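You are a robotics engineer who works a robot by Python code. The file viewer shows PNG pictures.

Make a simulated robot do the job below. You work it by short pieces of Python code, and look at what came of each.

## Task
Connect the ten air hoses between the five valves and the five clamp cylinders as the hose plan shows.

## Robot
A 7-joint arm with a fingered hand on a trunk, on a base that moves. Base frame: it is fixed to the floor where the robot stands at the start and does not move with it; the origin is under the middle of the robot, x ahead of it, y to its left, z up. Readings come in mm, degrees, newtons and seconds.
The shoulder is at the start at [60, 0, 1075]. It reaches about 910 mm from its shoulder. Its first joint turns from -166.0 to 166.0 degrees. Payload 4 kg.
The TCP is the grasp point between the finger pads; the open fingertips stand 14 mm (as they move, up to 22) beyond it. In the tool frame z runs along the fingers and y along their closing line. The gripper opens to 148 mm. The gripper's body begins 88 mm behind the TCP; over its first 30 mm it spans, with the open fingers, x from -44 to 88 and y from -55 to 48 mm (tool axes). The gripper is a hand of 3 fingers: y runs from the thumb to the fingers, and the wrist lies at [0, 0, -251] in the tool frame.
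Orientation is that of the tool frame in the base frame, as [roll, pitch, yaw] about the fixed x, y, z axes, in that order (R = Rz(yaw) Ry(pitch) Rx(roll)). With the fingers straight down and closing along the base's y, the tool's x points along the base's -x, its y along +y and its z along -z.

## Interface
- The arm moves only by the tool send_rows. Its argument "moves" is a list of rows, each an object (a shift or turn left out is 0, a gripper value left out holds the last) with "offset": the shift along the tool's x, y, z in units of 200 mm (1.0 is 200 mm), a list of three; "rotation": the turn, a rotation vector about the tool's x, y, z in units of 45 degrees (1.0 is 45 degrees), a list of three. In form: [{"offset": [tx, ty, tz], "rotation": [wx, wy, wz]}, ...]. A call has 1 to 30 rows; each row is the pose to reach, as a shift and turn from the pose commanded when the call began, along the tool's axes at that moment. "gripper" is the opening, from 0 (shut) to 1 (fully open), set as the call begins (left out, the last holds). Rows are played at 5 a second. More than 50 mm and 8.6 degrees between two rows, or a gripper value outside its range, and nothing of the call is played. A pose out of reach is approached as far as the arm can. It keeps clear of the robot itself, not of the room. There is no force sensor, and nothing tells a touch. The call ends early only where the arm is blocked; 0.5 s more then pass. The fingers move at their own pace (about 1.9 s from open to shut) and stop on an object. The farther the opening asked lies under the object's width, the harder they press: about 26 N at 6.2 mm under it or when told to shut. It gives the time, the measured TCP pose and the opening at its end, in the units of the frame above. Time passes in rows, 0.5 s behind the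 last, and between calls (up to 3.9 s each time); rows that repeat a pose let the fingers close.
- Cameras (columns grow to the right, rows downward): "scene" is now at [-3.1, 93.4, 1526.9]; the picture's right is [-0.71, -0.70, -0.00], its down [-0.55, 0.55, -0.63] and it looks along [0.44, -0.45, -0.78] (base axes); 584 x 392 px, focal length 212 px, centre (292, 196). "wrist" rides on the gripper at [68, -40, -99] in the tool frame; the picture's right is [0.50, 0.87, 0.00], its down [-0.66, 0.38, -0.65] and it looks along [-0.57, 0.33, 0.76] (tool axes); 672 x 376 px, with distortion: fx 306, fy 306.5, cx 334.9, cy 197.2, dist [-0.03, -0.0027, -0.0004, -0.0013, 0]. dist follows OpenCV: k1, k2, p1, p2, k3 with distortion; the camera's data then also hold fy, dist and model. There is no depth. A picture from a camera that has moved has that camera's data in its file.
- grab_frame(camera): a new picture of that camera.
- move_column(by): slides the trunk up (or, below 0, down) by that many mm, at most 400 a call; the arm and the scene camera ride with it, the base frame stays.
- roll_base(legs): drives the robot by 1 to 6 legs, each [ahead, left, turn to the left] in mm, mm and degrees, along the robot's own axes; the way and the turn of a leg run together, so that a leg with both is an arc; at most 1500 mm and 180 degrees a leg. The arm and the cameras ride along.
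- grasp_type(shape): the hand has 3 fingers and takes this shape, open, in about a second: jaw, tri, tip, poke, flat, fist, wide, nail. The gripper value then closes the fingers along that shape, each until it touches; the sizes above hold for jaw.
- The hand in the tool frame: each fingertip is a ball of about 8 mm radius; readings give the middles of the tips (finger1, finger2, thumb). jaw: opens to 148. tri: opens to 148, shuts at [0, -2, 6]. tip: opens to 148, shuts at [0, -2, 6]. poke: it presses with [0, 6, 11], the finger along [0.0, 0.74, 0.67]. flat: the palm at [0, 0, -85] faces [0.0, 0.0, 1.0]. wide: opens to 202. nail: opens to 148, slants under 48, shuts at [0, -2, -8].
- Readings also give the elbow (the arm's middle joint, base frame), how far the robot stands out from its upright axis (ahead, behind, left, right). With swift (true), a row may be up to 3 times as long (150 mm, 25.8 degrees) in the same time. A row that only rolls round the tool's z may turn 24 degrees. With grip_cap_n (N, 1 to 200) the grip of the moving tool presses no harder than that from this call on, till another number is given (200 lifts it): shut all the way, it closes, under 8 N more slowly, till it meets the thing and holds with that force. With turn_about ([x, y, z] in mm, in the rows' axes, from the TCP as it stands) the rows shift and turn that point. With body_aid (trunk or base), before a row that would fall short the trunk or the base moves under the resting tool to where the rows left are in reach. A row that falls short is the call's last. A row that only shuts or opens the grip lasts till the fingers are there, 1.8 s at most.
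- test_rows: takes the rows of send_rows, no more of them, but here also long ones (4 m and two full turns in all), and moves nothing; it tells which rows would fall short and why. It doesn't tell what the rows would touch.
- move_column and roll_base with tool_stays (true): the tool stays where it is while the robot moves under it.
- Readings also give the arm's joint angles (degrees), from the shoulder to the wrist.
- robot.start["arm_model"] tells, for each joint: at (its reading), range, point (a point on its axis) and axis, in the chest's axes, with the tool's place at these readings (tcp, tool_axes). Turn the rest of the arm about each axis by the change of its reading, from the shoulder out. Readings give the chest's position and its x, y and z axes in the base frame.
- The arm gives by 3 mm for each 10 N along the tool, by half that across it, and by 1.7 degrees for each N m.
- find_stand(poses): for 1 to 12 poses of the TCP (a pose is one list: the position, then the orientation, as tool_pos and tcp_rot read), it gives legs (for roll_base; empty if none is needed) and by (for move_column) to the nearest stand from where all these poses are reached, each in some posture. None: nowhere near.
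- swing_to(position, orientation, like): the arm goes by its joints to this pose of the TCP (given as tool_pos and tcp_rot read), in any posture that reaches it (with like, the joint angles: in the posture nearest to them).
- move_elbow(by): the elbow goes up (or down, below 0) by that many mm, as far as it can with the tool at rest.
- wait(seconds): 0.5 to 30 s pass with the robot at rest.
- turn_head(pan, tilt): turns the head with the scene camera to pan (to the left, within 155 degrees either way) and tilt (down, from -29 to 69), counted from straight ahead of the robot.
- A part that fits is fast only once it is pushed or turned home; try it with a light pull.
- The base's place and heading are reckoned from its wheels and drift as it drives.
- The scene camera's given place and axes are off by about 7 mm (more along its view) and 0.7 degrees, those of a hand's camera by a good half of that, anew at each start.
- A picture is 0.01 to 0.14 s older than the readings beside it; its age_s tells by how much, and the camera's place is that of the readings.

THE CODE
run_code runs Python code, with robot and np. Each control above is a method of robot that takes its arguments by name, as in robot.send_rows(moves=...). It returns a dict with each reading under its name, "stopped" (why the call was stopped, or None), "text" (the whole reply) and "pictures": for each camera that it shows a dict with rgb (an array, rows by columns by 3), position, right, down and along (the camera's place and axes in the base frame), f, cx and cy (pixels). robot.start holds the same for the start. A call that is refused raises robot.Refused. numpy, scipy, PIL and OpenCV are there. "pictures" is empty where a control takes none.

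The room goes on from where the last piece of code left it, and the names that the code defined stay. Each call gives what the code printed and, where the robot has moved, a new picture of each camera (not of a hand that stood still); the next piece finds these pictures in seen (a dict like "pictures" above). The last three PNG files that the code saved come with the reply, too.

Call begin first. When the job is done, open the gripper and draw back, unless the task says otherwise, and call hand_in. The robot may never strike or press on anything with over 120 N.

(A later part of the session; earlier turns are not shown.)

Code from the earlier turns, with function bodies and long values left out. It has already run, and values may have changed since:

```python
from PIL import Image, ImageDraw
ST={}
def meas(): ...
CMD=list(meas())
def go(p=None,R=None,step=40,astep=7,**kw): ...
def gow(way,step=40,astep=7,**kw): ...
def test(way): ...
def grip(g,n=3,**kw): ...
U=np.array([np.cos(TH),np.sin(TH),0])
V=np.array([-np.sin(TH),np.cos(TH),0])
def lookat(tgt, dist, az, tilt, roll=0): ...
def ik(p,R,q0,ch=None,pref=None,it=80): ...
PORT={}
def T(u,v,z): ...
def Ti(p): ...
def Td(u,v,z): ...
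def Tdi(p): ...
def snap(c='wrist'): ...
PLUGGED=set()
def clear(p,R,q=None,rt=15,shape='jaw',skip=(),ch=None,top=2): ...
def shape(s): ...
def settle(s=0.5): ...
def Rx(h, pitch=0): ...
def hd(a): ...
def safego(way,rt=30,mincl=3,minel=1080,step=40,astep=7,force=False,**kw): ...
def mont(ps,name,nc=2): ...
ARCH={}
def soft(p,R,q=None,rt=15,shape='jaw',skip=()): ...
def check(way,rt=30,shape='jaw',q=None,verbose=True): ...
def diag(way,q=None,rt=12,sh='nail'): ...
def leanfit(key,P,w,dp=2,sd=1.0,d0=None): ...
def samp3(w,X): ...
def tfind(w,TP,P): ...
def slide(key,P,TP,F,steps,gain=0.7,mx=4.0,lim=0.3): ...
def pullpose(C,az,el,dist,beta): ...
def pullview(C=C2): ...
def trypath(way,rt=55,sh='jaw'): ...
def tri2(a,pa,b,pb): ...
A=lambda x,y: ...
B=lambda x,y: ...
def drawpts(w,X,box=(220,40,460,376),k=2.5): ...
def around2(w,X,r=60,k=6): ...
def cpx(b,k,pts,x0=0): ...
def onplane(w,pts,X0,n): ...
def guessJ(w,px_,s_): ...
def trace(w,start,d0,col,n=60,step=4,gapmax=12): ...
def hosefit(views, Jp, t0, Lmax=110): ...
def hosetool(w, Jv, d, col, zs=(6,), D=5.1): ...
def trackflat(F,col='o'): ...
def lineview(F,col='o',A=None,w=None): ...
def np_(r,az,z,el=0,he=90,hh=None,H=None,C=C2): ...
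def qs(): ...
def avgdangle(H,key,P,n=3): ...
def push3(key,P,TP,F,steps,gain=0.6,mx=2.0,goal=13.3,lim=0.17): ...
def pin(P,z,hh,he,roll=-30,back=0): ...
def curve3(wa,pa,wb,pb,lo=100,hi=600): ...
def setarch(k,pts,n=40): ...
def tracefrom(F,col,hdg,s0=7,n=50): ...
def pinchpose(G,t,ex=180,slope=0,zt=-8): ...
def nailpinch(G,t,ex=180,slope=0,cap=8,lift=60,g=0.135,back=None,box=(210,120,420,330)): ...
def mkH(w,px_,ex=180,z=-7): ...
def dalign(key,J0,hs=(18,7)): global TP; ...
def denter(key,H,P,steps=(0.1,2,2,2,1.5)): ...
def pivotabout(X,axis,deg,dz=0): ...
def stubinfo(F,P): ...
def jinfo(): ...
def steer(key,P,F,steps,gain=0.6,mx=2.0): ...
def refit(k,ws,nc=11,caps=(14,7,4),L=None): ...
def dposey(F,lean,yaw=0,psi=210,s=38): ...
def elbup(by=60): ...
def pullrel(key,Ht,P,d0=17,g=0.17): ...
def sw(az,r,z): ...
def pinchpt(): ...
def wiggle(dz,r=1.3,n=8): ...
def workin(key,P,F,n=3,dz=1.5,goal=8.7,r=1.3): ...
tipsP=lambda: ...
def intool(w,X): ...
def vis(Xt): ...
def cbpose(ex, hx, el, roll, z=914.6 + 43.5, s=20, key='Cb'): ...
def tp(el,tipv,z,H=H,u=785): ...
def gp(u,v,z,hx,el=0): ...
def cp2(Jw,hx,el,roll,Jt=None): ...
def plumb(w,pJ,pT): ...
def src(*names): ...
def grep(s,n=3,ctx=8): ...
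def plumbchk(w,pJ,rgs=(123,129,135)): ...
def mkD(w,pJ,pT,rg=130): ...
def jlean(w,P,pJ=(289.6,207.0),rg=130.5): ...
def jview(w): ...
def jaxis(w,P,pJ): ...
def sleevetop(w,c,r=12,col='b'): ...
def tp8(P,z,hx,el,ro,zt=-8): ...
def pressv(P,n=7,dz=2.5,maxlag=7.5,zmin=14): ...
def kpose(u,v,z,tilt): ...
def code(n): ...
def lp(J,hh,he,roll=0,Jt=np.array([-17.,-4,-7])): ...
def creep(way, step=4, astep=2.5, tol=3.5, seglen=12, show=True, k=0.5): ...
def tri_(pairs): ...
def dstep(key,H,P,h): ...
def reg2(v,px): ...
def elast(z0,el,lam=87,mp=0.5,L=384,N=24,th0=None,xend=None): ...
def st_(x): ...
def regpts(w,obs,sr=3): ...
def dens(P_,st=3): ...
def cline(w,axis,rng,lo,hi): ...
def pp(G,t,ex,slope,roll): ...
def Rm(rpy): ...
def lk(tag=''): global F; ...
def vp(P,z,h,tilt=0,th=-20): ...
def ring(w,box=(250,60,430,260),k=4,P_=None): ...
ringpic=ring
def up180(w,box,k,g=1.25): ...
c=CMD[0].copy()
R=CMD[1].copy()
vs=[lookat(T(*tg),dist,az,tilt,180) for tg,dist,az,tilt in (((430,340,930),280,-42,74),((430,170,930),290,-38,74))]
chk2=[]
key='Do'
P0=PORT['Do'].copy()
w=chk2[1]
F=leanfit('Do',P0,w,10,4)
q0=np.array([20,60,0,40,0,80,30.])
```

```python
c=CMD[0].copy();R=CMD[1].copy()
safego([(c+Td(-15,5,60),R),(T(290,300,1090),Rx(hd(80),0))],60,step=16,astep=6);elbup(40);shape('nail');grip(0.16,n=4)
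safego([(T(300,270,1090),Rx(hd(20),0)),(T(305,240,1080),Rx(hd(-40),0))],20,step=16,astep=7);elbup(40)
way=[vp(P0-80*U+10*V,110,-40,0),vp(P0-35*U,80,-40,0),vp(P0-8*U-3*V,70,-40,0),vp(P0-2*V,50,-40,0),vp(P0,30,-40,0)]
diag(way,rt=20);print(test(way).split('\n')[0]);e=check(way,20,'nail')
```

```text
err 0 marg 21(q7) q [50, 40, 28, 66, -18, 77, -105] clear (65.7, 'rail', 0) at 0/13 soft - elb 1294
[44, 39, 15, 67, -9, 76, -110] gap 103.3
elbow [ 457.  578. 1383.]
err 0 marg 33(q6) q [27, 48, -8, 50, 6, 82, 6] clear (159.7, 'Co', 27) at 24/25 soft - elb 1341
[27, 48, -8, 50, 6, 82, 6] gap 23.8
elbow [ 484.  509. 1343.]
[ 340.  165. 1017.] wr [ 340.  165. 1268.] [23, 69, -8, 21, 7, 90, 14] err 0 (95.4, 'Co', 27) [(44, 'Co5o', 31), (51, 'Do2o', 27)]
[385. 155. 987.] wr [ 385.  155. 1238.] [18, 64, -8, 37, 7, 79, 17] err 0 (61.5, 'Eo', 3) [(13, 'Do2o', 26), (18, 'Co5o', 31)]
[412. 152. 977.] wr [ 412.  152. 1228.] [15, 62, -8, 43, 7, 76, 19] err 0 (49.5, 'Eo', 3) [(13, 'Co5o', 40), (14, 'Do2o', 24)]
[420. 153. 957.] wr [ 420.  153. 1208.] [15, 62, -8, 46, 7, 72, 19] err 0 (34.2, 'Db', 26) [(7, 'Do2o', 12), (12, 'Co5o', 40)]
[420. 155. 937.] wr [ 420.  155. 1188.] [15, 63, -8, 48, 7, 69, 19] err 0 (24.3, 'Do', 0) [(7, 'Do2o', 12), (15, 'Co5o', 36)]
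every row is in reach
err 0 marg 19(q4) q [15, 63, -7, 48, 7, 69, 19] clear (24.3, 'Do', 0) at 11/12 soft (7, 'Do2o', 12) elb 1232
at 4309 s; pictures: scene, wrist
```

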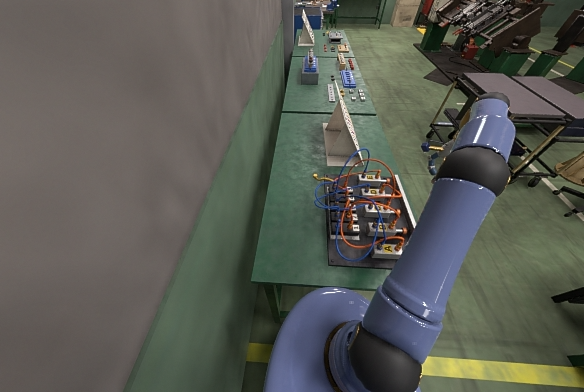

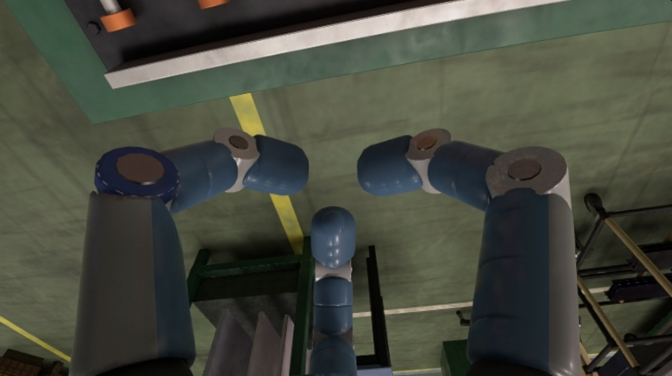

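```python
way=[vp(P0-70*U+35*V,115,-40,0),vp(P0-35*U+3*V,80,-40,0),vp(P0-8*U-3*V,70,-40,0),vp(P0-2*V,52,-40,0)]
safego(way[:1],20,step=14,astep=5);ok=creep(way[1:],step=7,seglen=20);settle(0.5);w=snap();qs();print(Tdi(meas()[0]-CMD[0]))
Image.fromarray(ringpic(w,k=5,P_=P0)).save('a.png')
```

```text
err 0 marg 34(q6) q [22, 56, -8, 46, 7, 79, 12] clear (88.1, 'Co', 27) at 3/4 soft (34, 'Co5o', 31) elb 1302
at [420. 153. 959.] ok True
[15, 62, -7, 46, 7, 72, 19] gap 23.8
[-1.2  0.9 -0.1]
at 4317 s; pictures: scene, wrist, c.png, a.png
```

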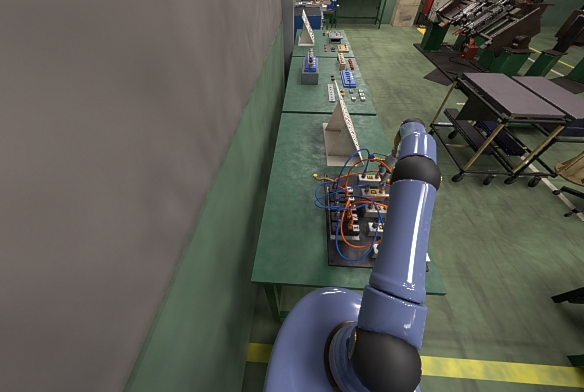

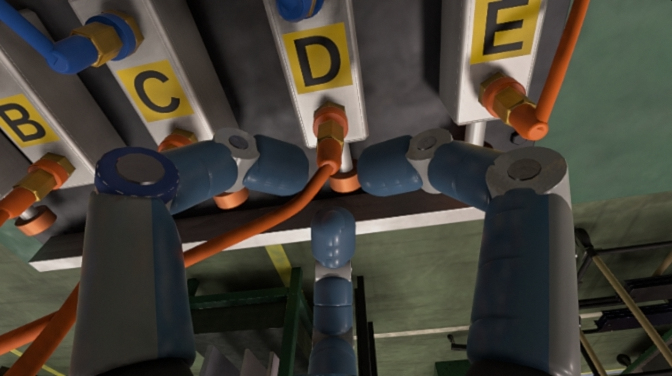

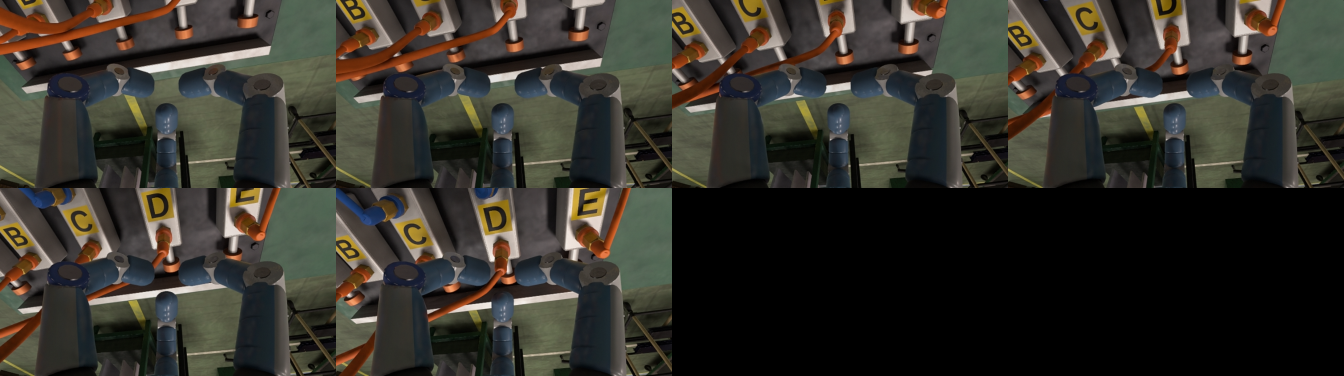

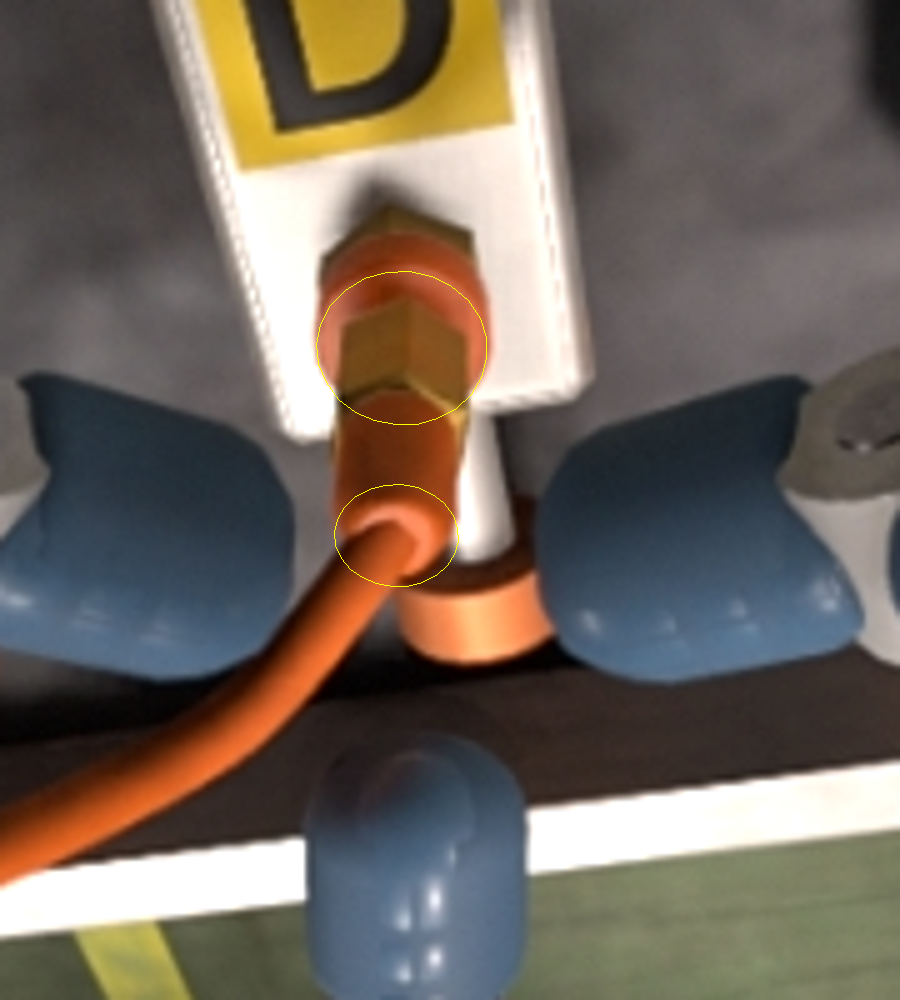

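```python
P=P0.copy();gow([vp(P0,40,-40,0),vp(P0,29.5,-40,0)],step=3);settle(0.5);e=tipsP().mean(0);print(e)
go(CMD[0]+Td(-0.6*e[0]+0.3,-0.6*e[1],0),step=1);settle(0.5);wa=snap();print(tipsP().mean(0));F=leanfit(key,P,wa,9,3);print('sleeve in tool',intool(wa,F['tip']-38*F['d']))
print(grip(0.12,n=2));print(grip(0,n=4,grip_cap_n=8));w=snap();print(tipsP(),Tdi(meas()[0]-CMD[0]))
mont([ringpic(wa,k=4,P_=P0),ringpic(w,k=4,P_=P0)],'a.png',2)
```

```text
[-0.2  0.3 30.6]
[-0.9  0.6 30.1]
depth 11.1 lean(top) [ 0.7 -0.2] score 48.6 60 tcp-P [-0.9  0.7 21.1]
sleeve in tool [ 1.   0.1 -5.4]
(16.8, [[14.4, 7.6, -7.4], [-14.4, 7.4, -8.3], [0.0, -16.6, -8.2]])
(7.5, [[11.1, 7.1, -7.1], [-9.0, 5.0, -9.4], [0.0, -11.9, -7.6]])
[[  3.3 -12.   27.9]
 [-10.8   2.6  30.1]
 [  7.    9.7  28.4]] [-1.   0.8 -0.7]
at 4323 s; pictures: scene, wrist, a.png
```

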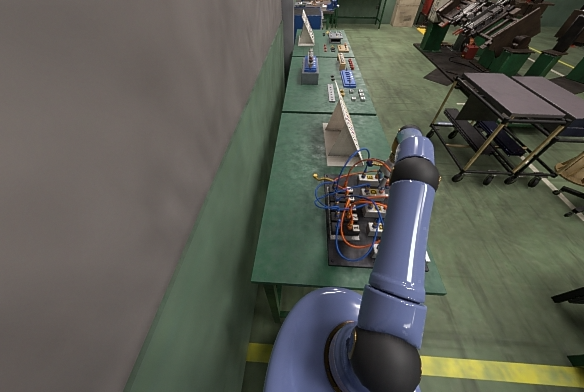

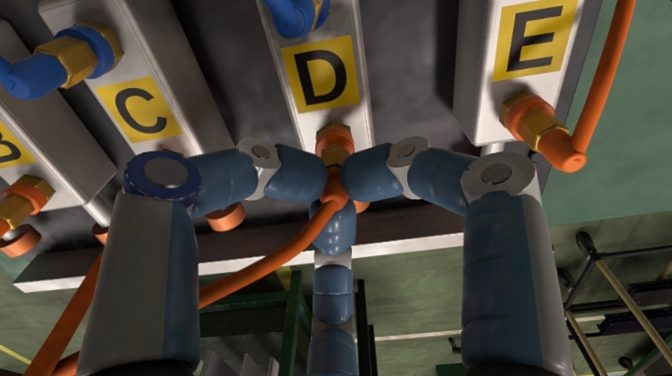

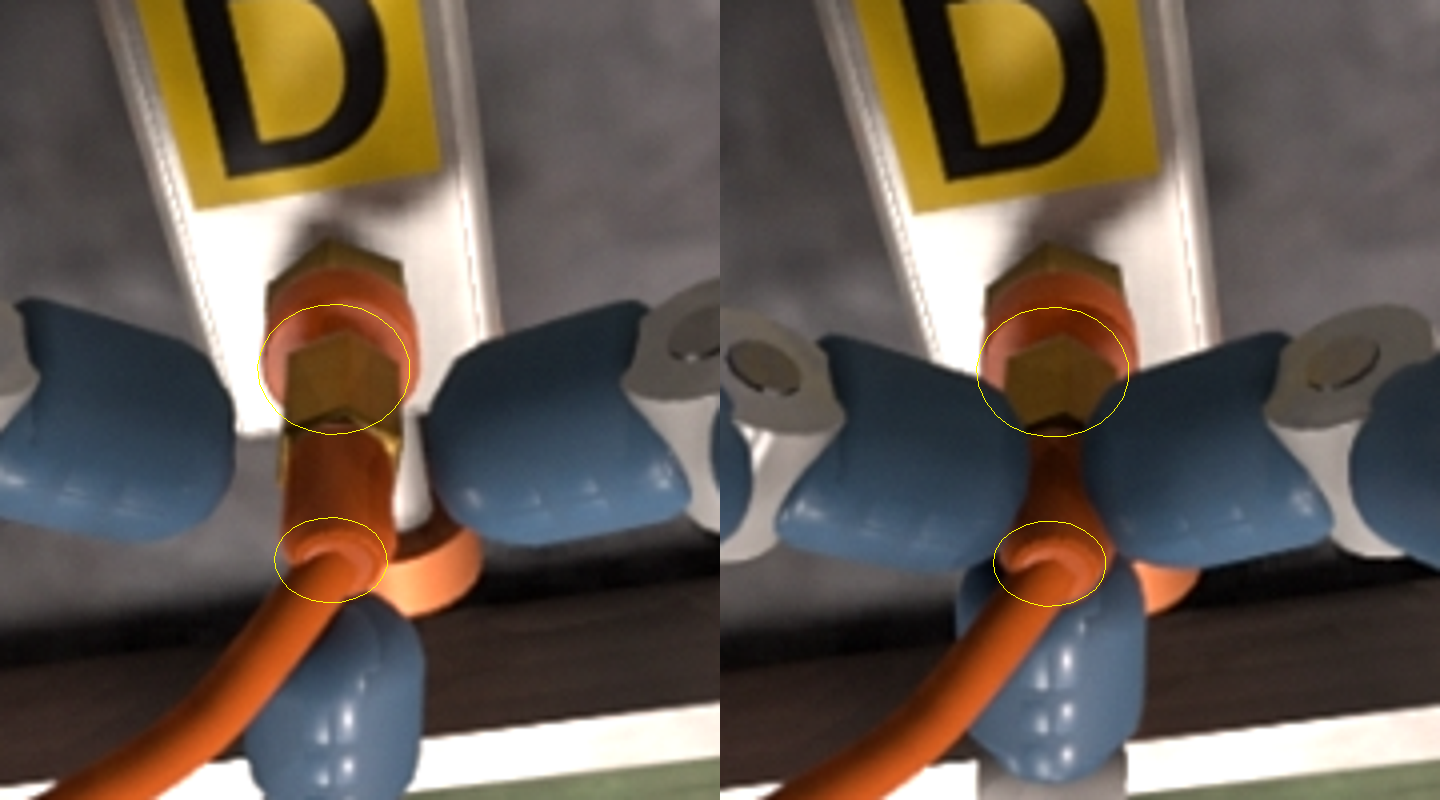

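```python
print(grip(0,n=2,grip_cap_n=16));go(CMD[0]+Td(0.2,-0.5,0),step=1);w=pressv(P,7,dz=2.1,maxlag=7.5)
```

```text
(6.8, [[9.2, 6.9, -7.8], [-8.4, 5.6, -9.7], [-0.6, -10.6, -9.4]])
tips z 30.3 lag [-1.1 -0.1  2. ] gap 6.9
tips z 30.0 lag [-1.1 -0.1  3.8] gap 7.6
tips z 27.5 lag [-1.6  1.   3.7] gap 7.6
tips z 27.9 lag [-1.5  0.8  5.3] gap 8.5
tips z 24.2 lag [-0.5  1.2  4. ] gap 8.6
tips z 23.6 lag [-0.8  1.4  5.6] gap 8.6
tips z 23.9 lag [-1.1  1.   8. ] gap 9.0
at 4329 s; pictures: scene, wrist, a.png
```

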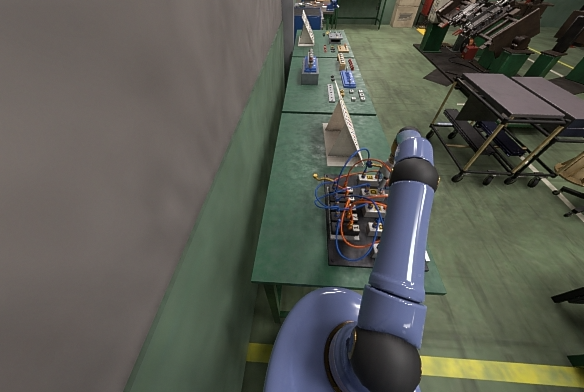

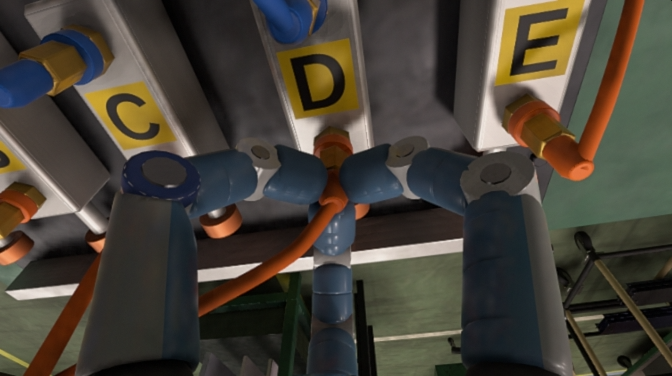

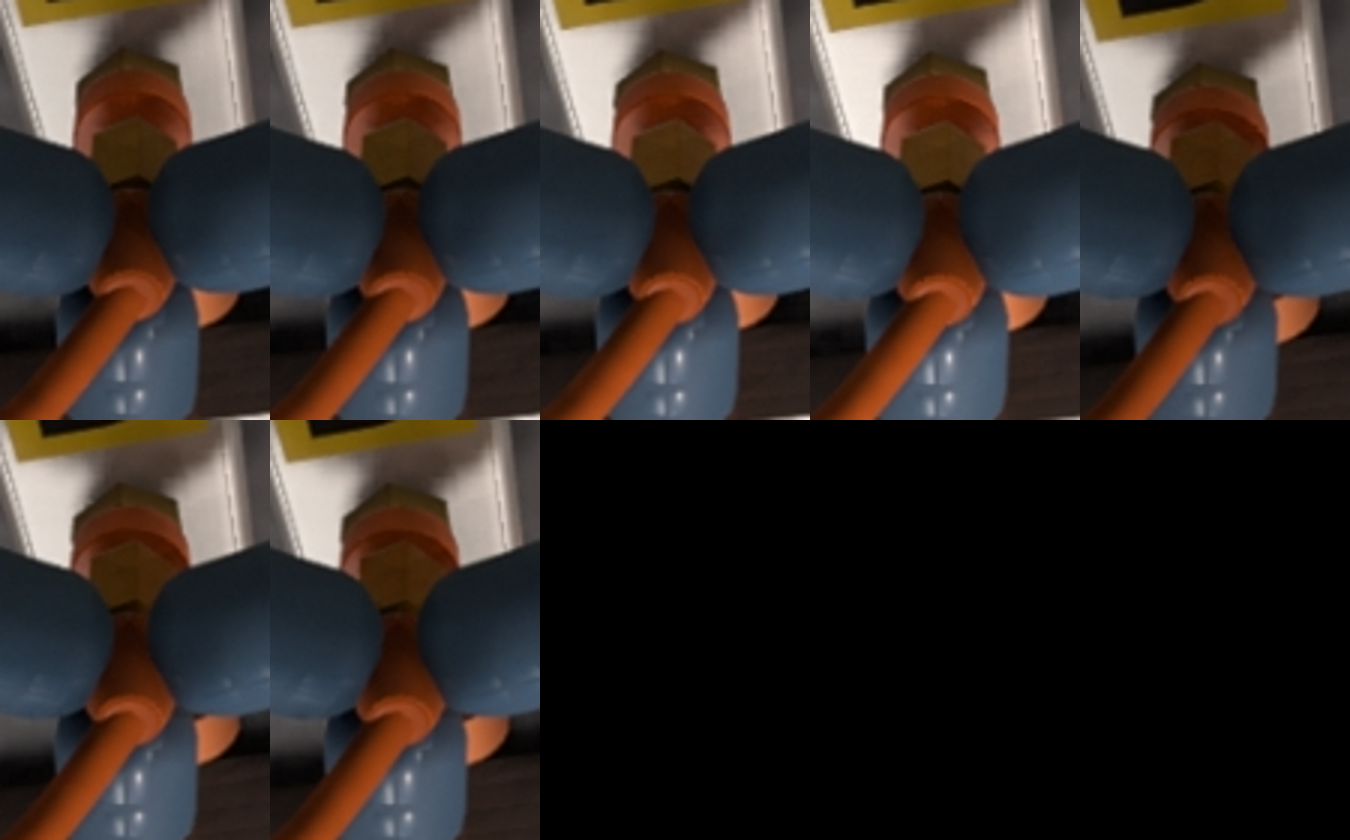

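```python
z0=CMD[0][2];ims=[]
cr=lambda w:np.array(Image.fromarray(w['rgb']).crop((290,105,380,245)).resize((270,420),Image.BICUBIC))
for dz in (8,10.5,12.5,8.5):
    go(np.r_[CMD[0][:2],z0+dz],step=1.5);w=snap();print('tips z %.1f'%tipsP()[:,2].mean(),'lag',Tdi(meas()[0]-CMD[0]),'gap',ST['finger_gap']);ims.append(cr(w))
print(grip(0.16,n=4));w=snap();ims.append(cr(w));mont(ims,'a.png',5);F=leanfit(key,P,w,13,3);PLUGGED.add('Do')
way=[vp(P0-2*V,50,-40,0),vp(P0-8*U-3*V,70,-40,0),vp(P0-35*U+3*V,82,-40,0),vp(P0-70*U+30*V,115,-40,0)]
ok=creep(way,step=6,seglen=18);qs()
```

```text
tips z 24.0 lag [-1.2  1.   0.4] gap 8.4
tips z 24.4 lag [-0.9 -0.3 -1. ] gap 8.0
tips z 24.7 lag [-1.9  1.3 -2.5] gap 6.2
tips z 25.1 lag [-2.   1.5  1.4] gap 6.1
(23.2, [[17.4, 10.3, -8.7], [-17.4, 9.0, -7.8], [-0.1, -19.8, -8.3]])
depth 15.1 lean(top) [0.5 0.4] score 44.6 56 tcp-P [-1.8 -0.2 14.8]
at [ 350.  185. 1022.] ok True
[22, 58, -8, 43, 7, 80, 12] gap 23.2
at 4345 s; pictures: scene, wrist, a.png, c.png
```

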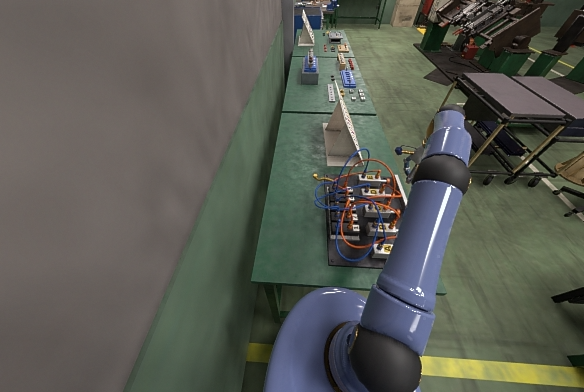

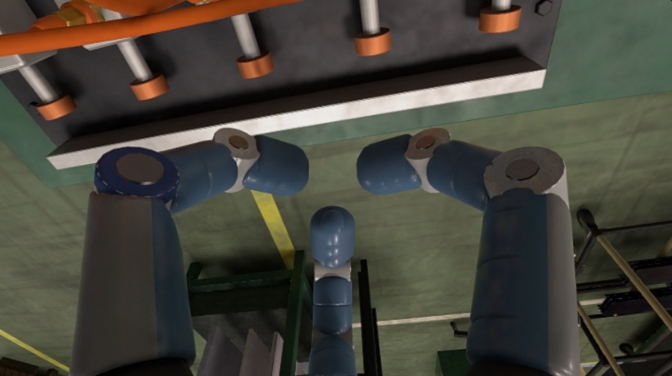

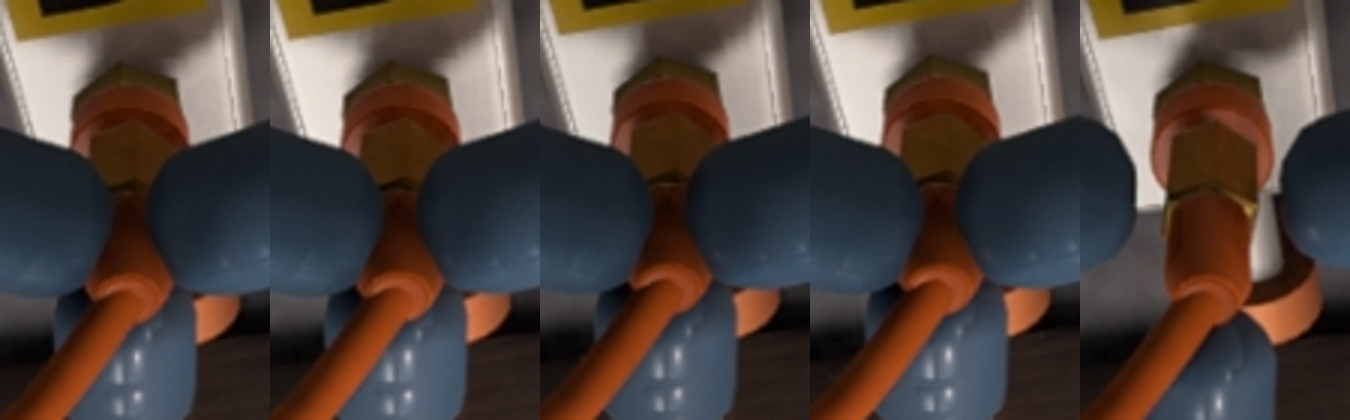

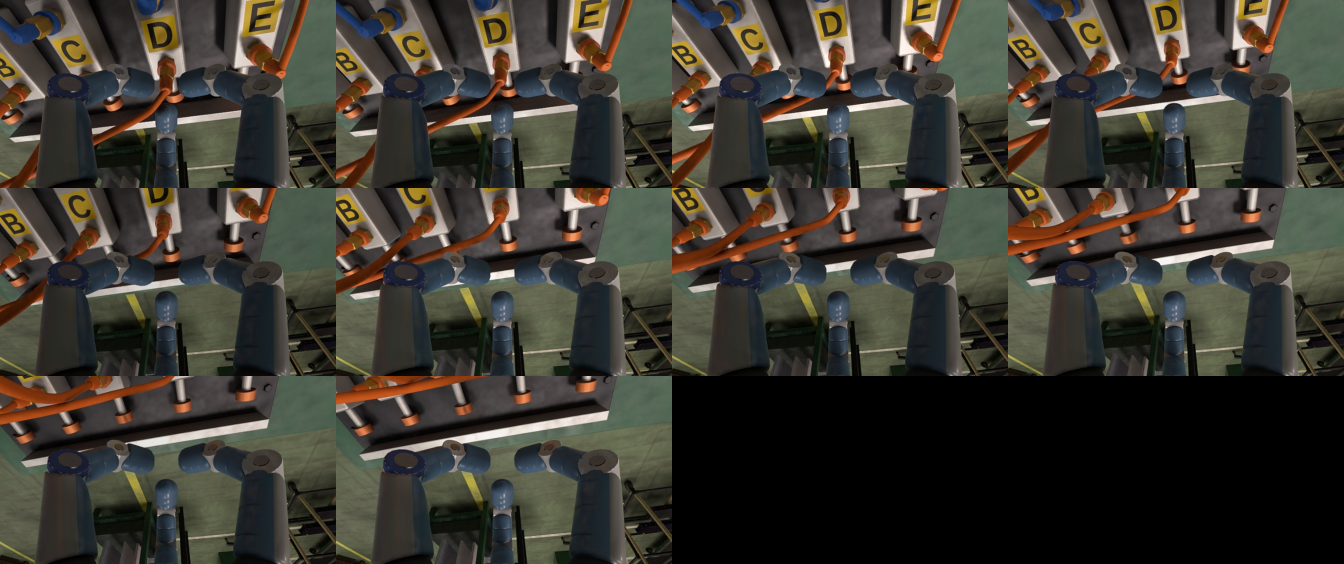

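```python
safego([(T(305,240,1080),Rx(hd(-40),0)),(T(295,280,1090),Rx(hd(20),0))],20,step=16,astep=7);elbup(40);safego([(T(280,300,1090),Rx(hd(85),0))],20,step=16,astep=7);elbup(40);shape('jaw');grip(0.7,n=4)
vs=[lookat(T(*tg),dist,az,tilt,180) for tg,dist,az,tilt in (((430,170,930),290,-40,76),((440,130,930),285,-30,76))]
diag(vs,rt=60,sh='jaw');print(test(vs).split('\n')[0]);chk3=[]
for x in vs:
    try: safego([x],60,step=14,astep=5)
    except RuntimeError as e: print(e);break
    settle(0.7);chk3.append(snap());qs()
for w_,n_ in zip(chk3,'ab'): Image.fromarray(up180(w_,(170,120,510,270),5,1.1)).save(n_+'.png')
```

```text
err 0 marg 33(q6) q [35, 41, 3, 61, -2, 78, -53] clear (104.4, 'Co', 27) at 0/17 soft - elb 1310
[35, 41, 3, 61, -2, 78, -53] gap 23.2
elbow [ 472.  551. 1369.]
err 0 marg 37(q6) q [45, 40, 16, 64, -10, 77, -116] clear (168.0, 'Co', 3) at 0/13 soft - elb 1375
[45, 40, 16, 64, -10, 77, -116] gap 23.2
elbow [ 450.  572. 1381.]
[309. 271. 962.] wr [ 197.  363. 1168.] [66, 57, 35, 73, 7, 59, -159] err 0 (39.5, 'rail', 0) [(50, 'Do2o', 12), (60, 'Co5o', 12)]
[307. 206. 961.] wr [ 182.  277. 1166.] [53, 72, 34, 40, 3, 79, -160] err 0 (38.3, 'rail', 0) [(47, 'Do2o', 12), (81, 'Co5o', 12)]
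every row is in reach
err 0 marg 13(q7) q [66, 57, 35, 73, 7, 59, -159] clear (39.5, 'rail', 0) at 8/9 soft - elb 1303
[66, 57, 34, 73, 9, 59, -160] gap 102.3
err 0 marg 12(q7) q [52, 71, 33, 40, 4, 78, -160] clear (38.3, 'rail', 0) at 2/3 soft - elb 1224
[52, 72, 33, 40, 4, 79, -160] gap 102.3
at 4360 s; pictures: scene, wrist, a.png, b.png
```

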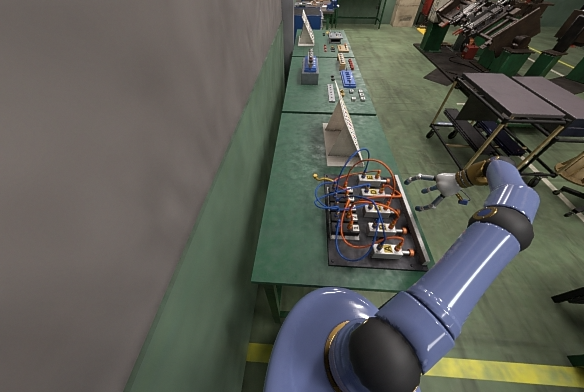

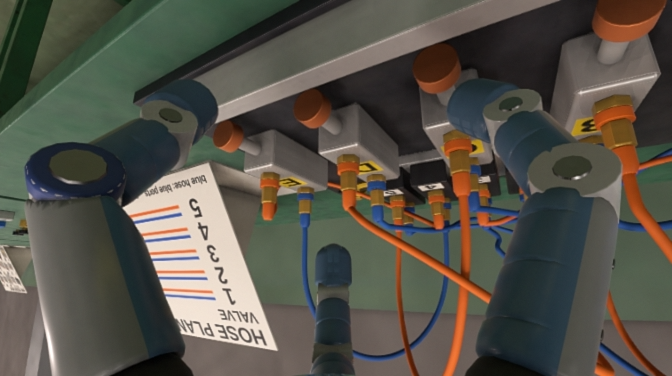

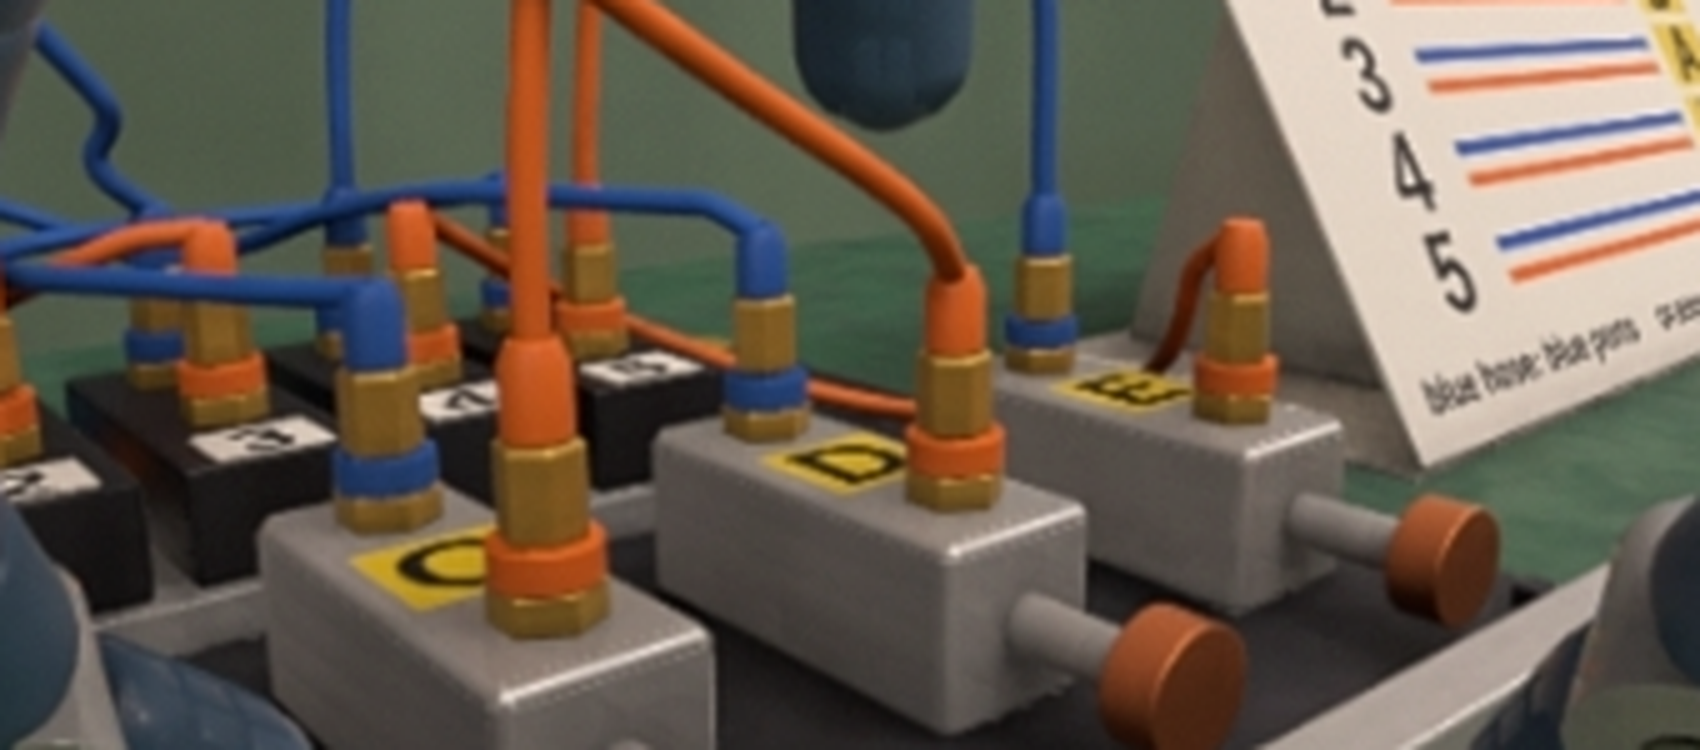

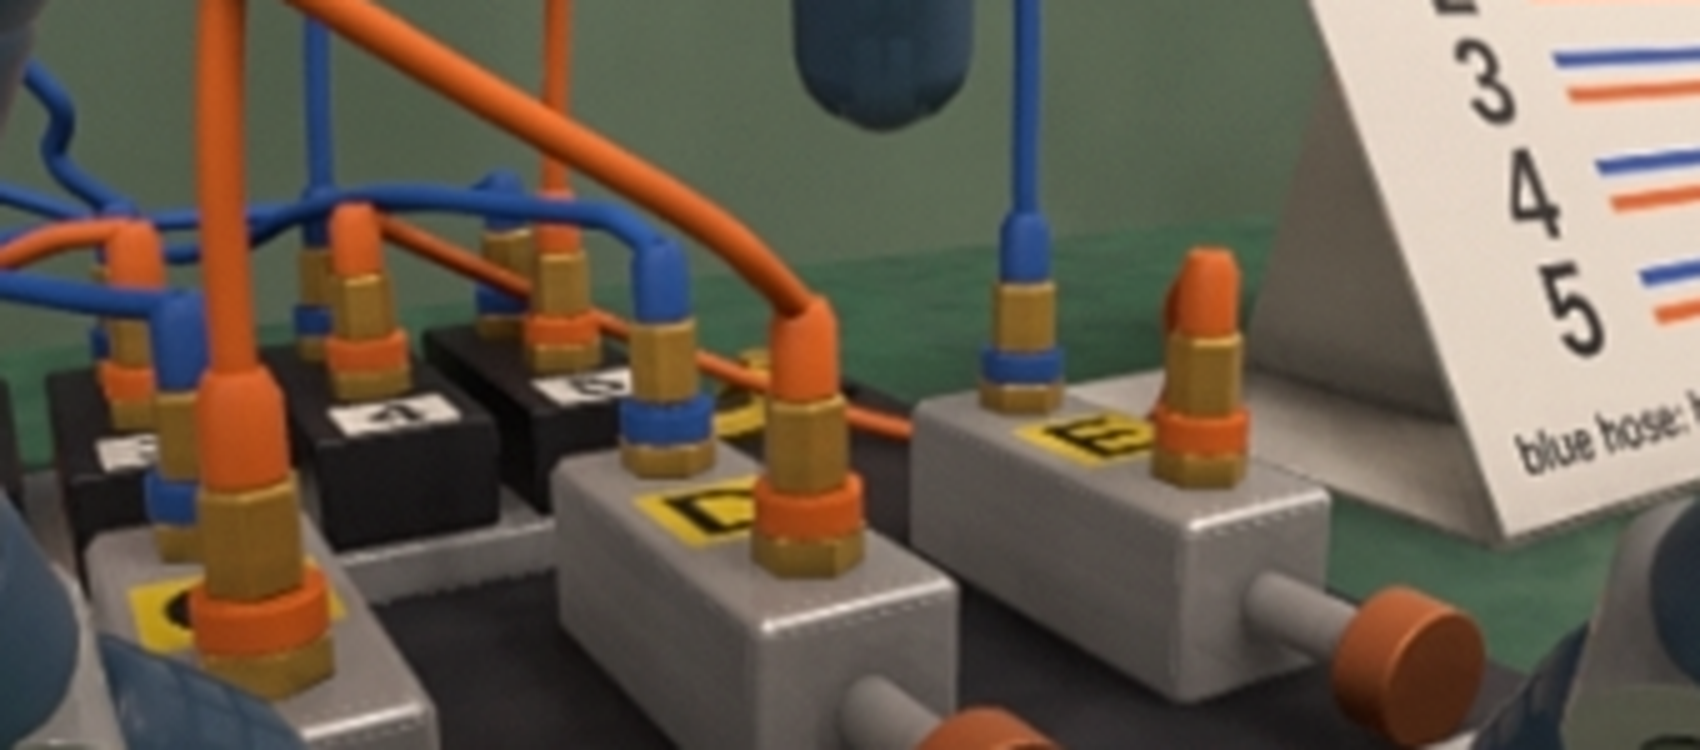

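```python
c=CMD[0].copy();R=CMD[1].copy()
print(Ti(c))
r=safego([(c+Td(-15,10,60),R),(T(280,320,1100),Rx(hd(85),0)),(T(280,450,1220),Rx(hd(60),0))],60,step=16,astep=6)
print(r if not isinstance(r,dict) else r.get('text'))
print(Ti(CMD[0]))
```

```text
[307.2 205.6 961.3]
err 0 marg 12(q7) q [55, 16, 10, 78, -3, 86, -106] clear (58.3, 'rail', 0) at 0/21 soft - elb 1231
None
[ 280.  450. 1220.]
at 4365 s; pictures: scene, wrist
```

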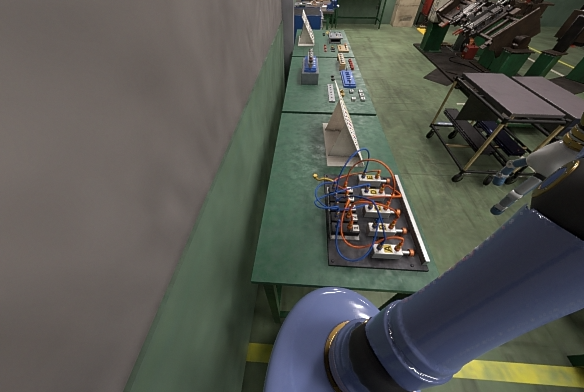

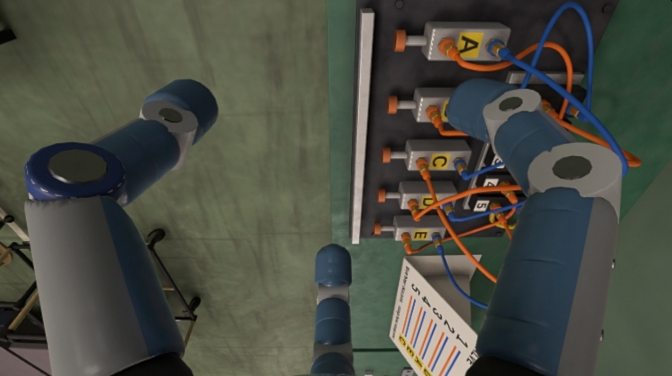

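```python
grip(1.0,n=4)
```

```text
at 4367 s; pictures: scene, wrist
```

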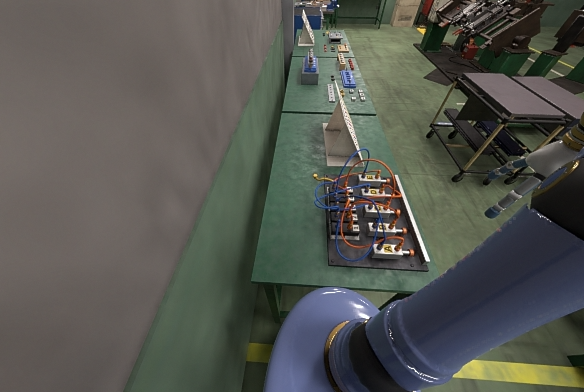

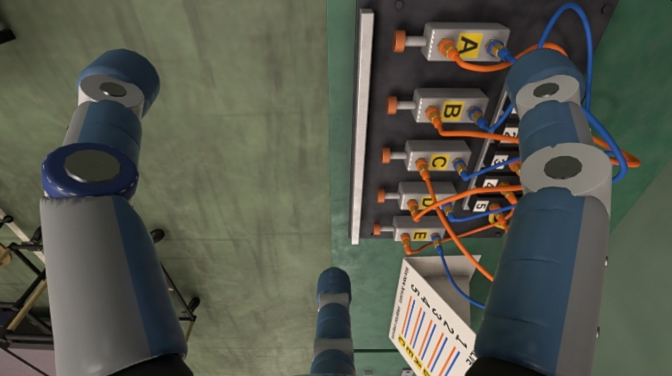

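```python
from PIL import Image
r=safego([(T(430,400,1230),Rx(hd(60),0))],60,step=16,astep=6)
p=snap()
im=Image.fromarray(p['rgb'])
im.resize((im.width*2,im.height*2),Image.LANCZOS).save('ov1.png')
```

```text
err 0 marg 30(q6) q [43, 7, 17, 89, -2, 85, -86] clear (264.5, 'Ao', 0) at 2/7 soft - elb 1463
at 4369 s; pictures: scene, wrist, ov1.png
```

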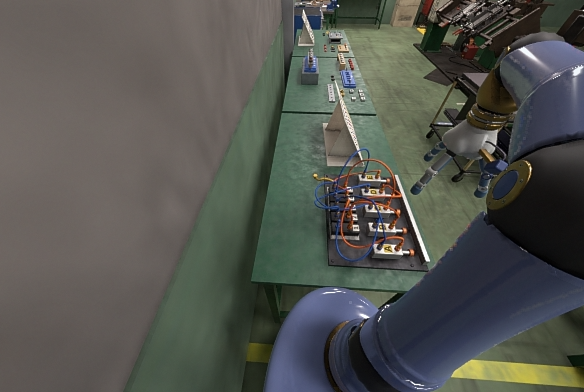

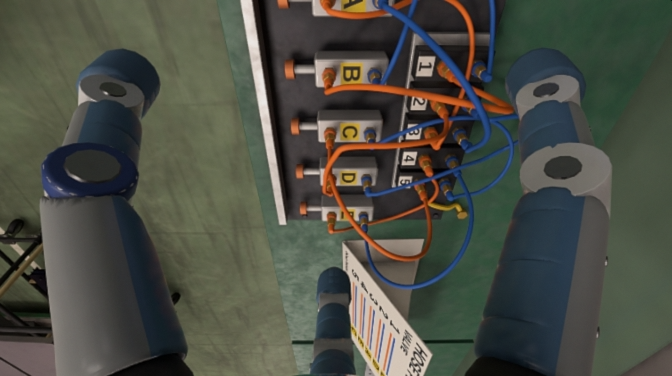

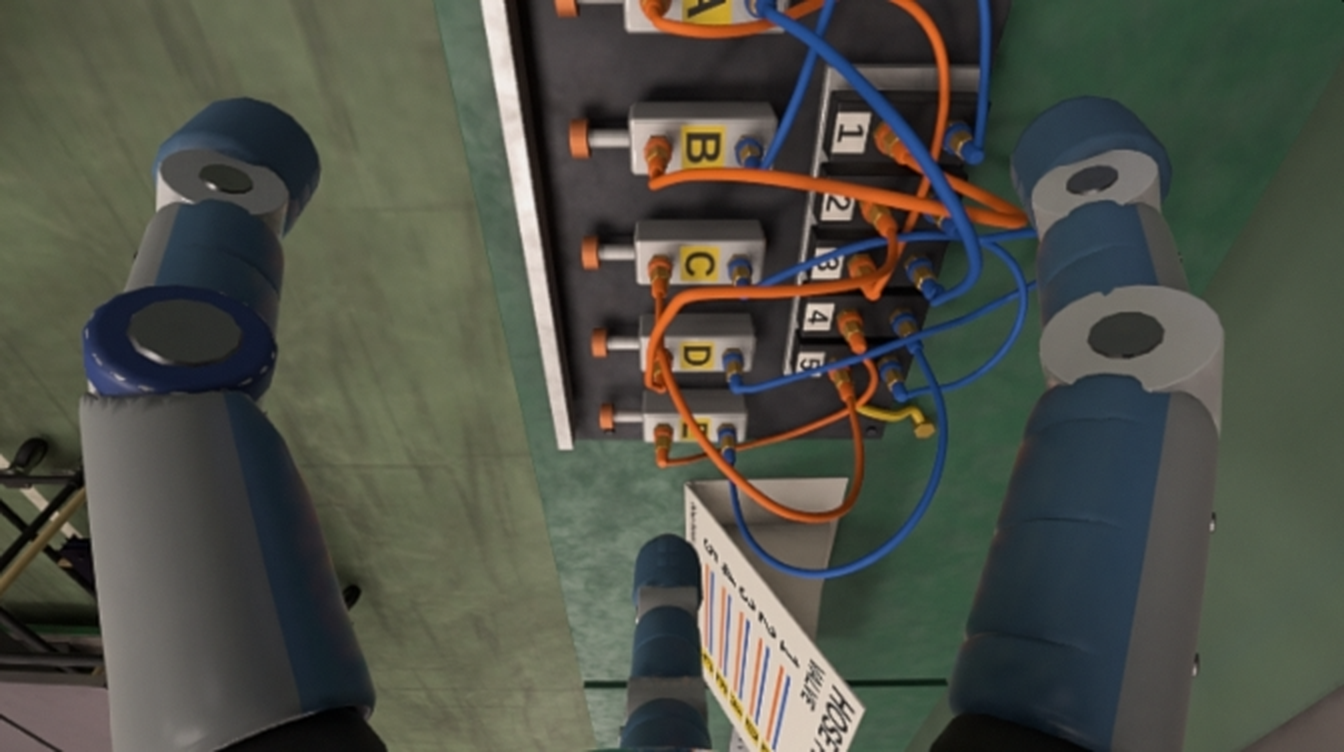

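```python
r=safego([(T(450,520,1240),Rx(hd(60),0))],60,step=16,astep=6)
p=snap()
im=Image.fromarray(p['rgb']).crop((170,40,560,376)).rotate(90,expand=True)
im.resize((im.width*3,im.height*3),Image.LANCZOS).save('ov2.png')
r=safego([(T(250,480,1250),Rx(hd(60),0))],60,step=16,astep=6)
robot.wait(seconds=3)
s=snap('scene')
im=Image.fromarray(s['rgb']).crop((290,130,450,290))
im.resize((960,960),Image.LANCZOS).save('ov3.png')
```

```text
err 0 marg 30(q6) q [47, -13, 10, 107, 2, 85, -98] clear (271.1, 'Ab', 0) at 0/5 soft - elb 1480
err 0 marg 23(q6) q [54, 17, 1, 71, 0, 92, -113] clear (280.4, 'Ao', 12) at 0/9 soft - elb 1456
at 4377 s; pictures: scene, wrist, ov2.png, ov3.png
```

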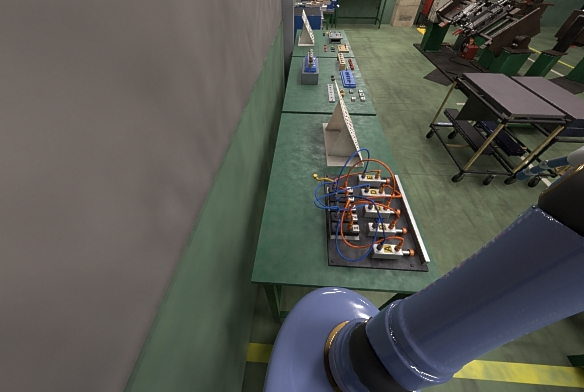

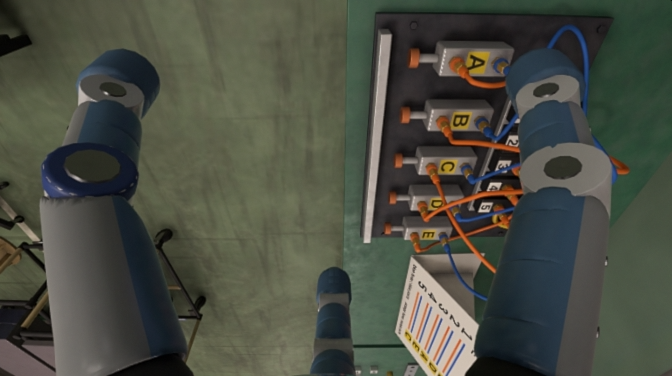

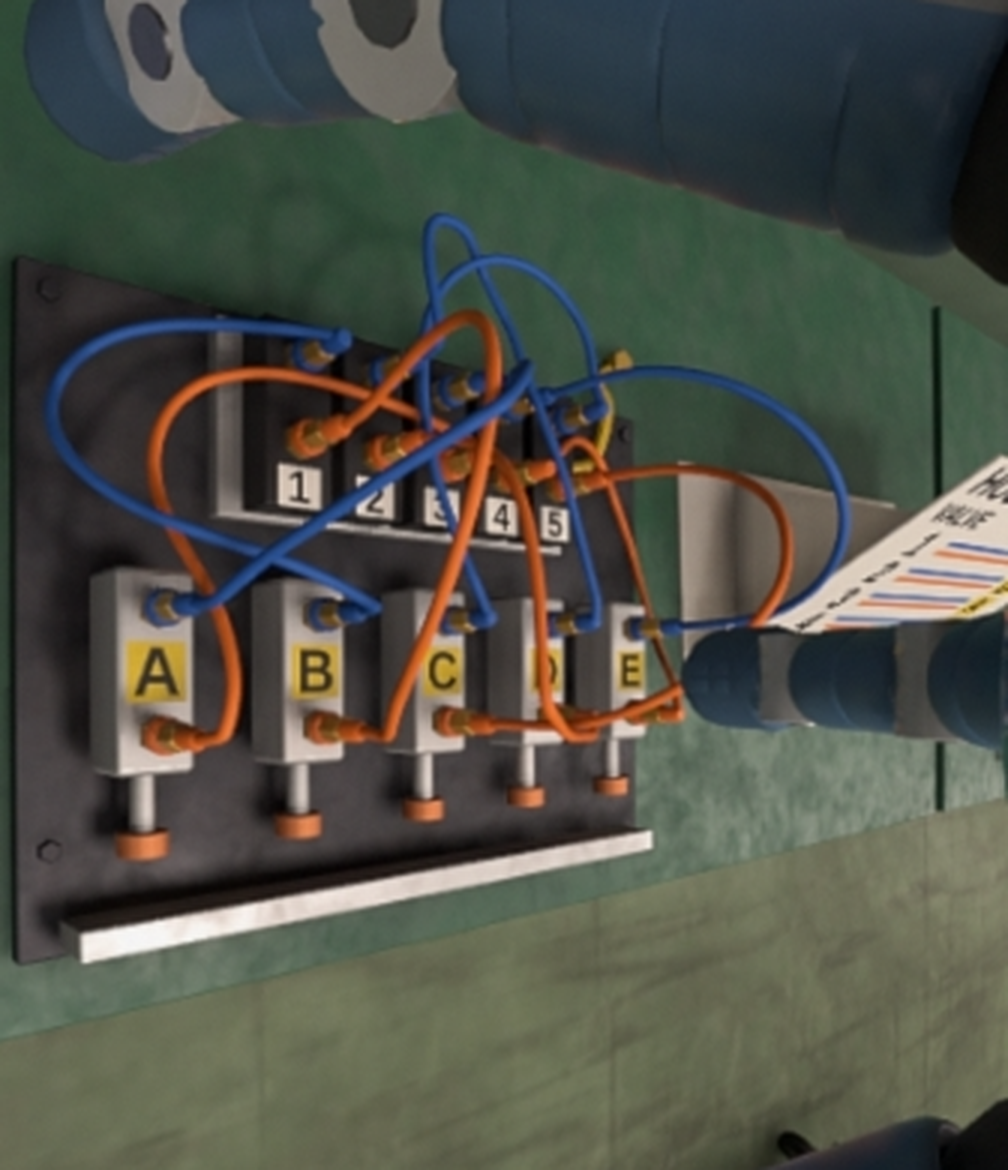

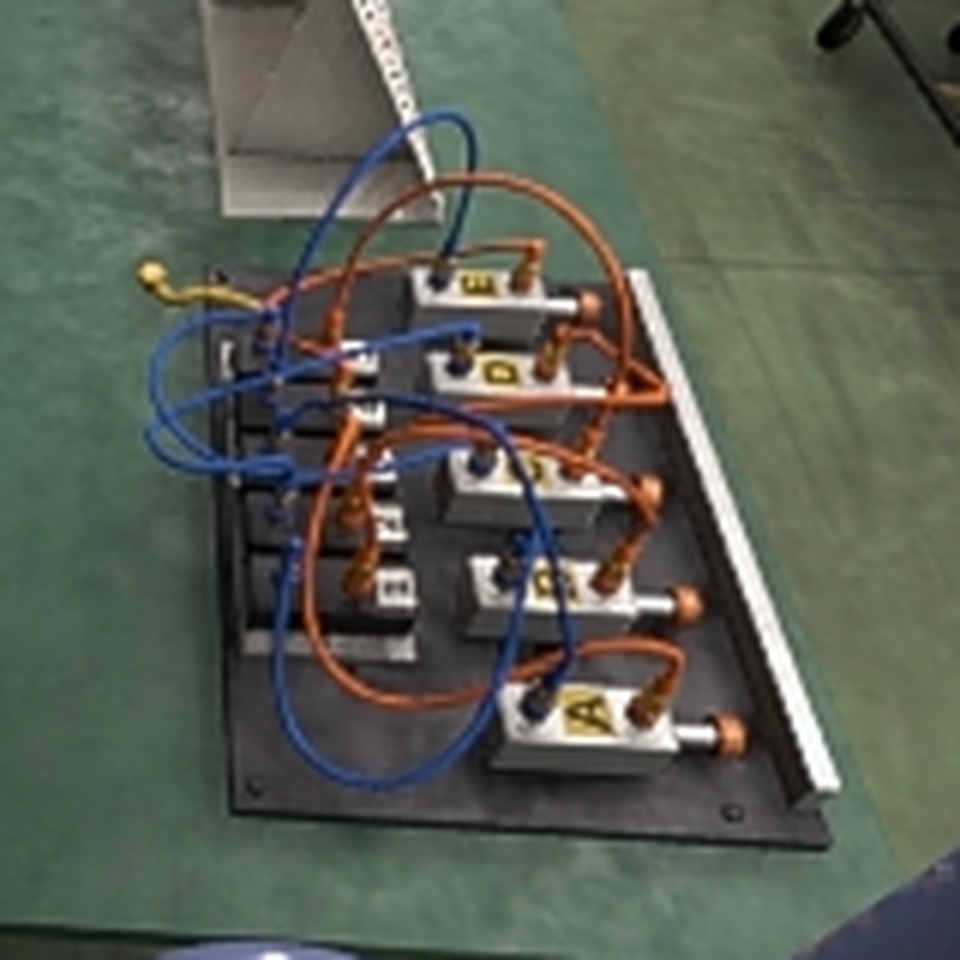

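Request:
hand_in()

```text
Handed in.
```

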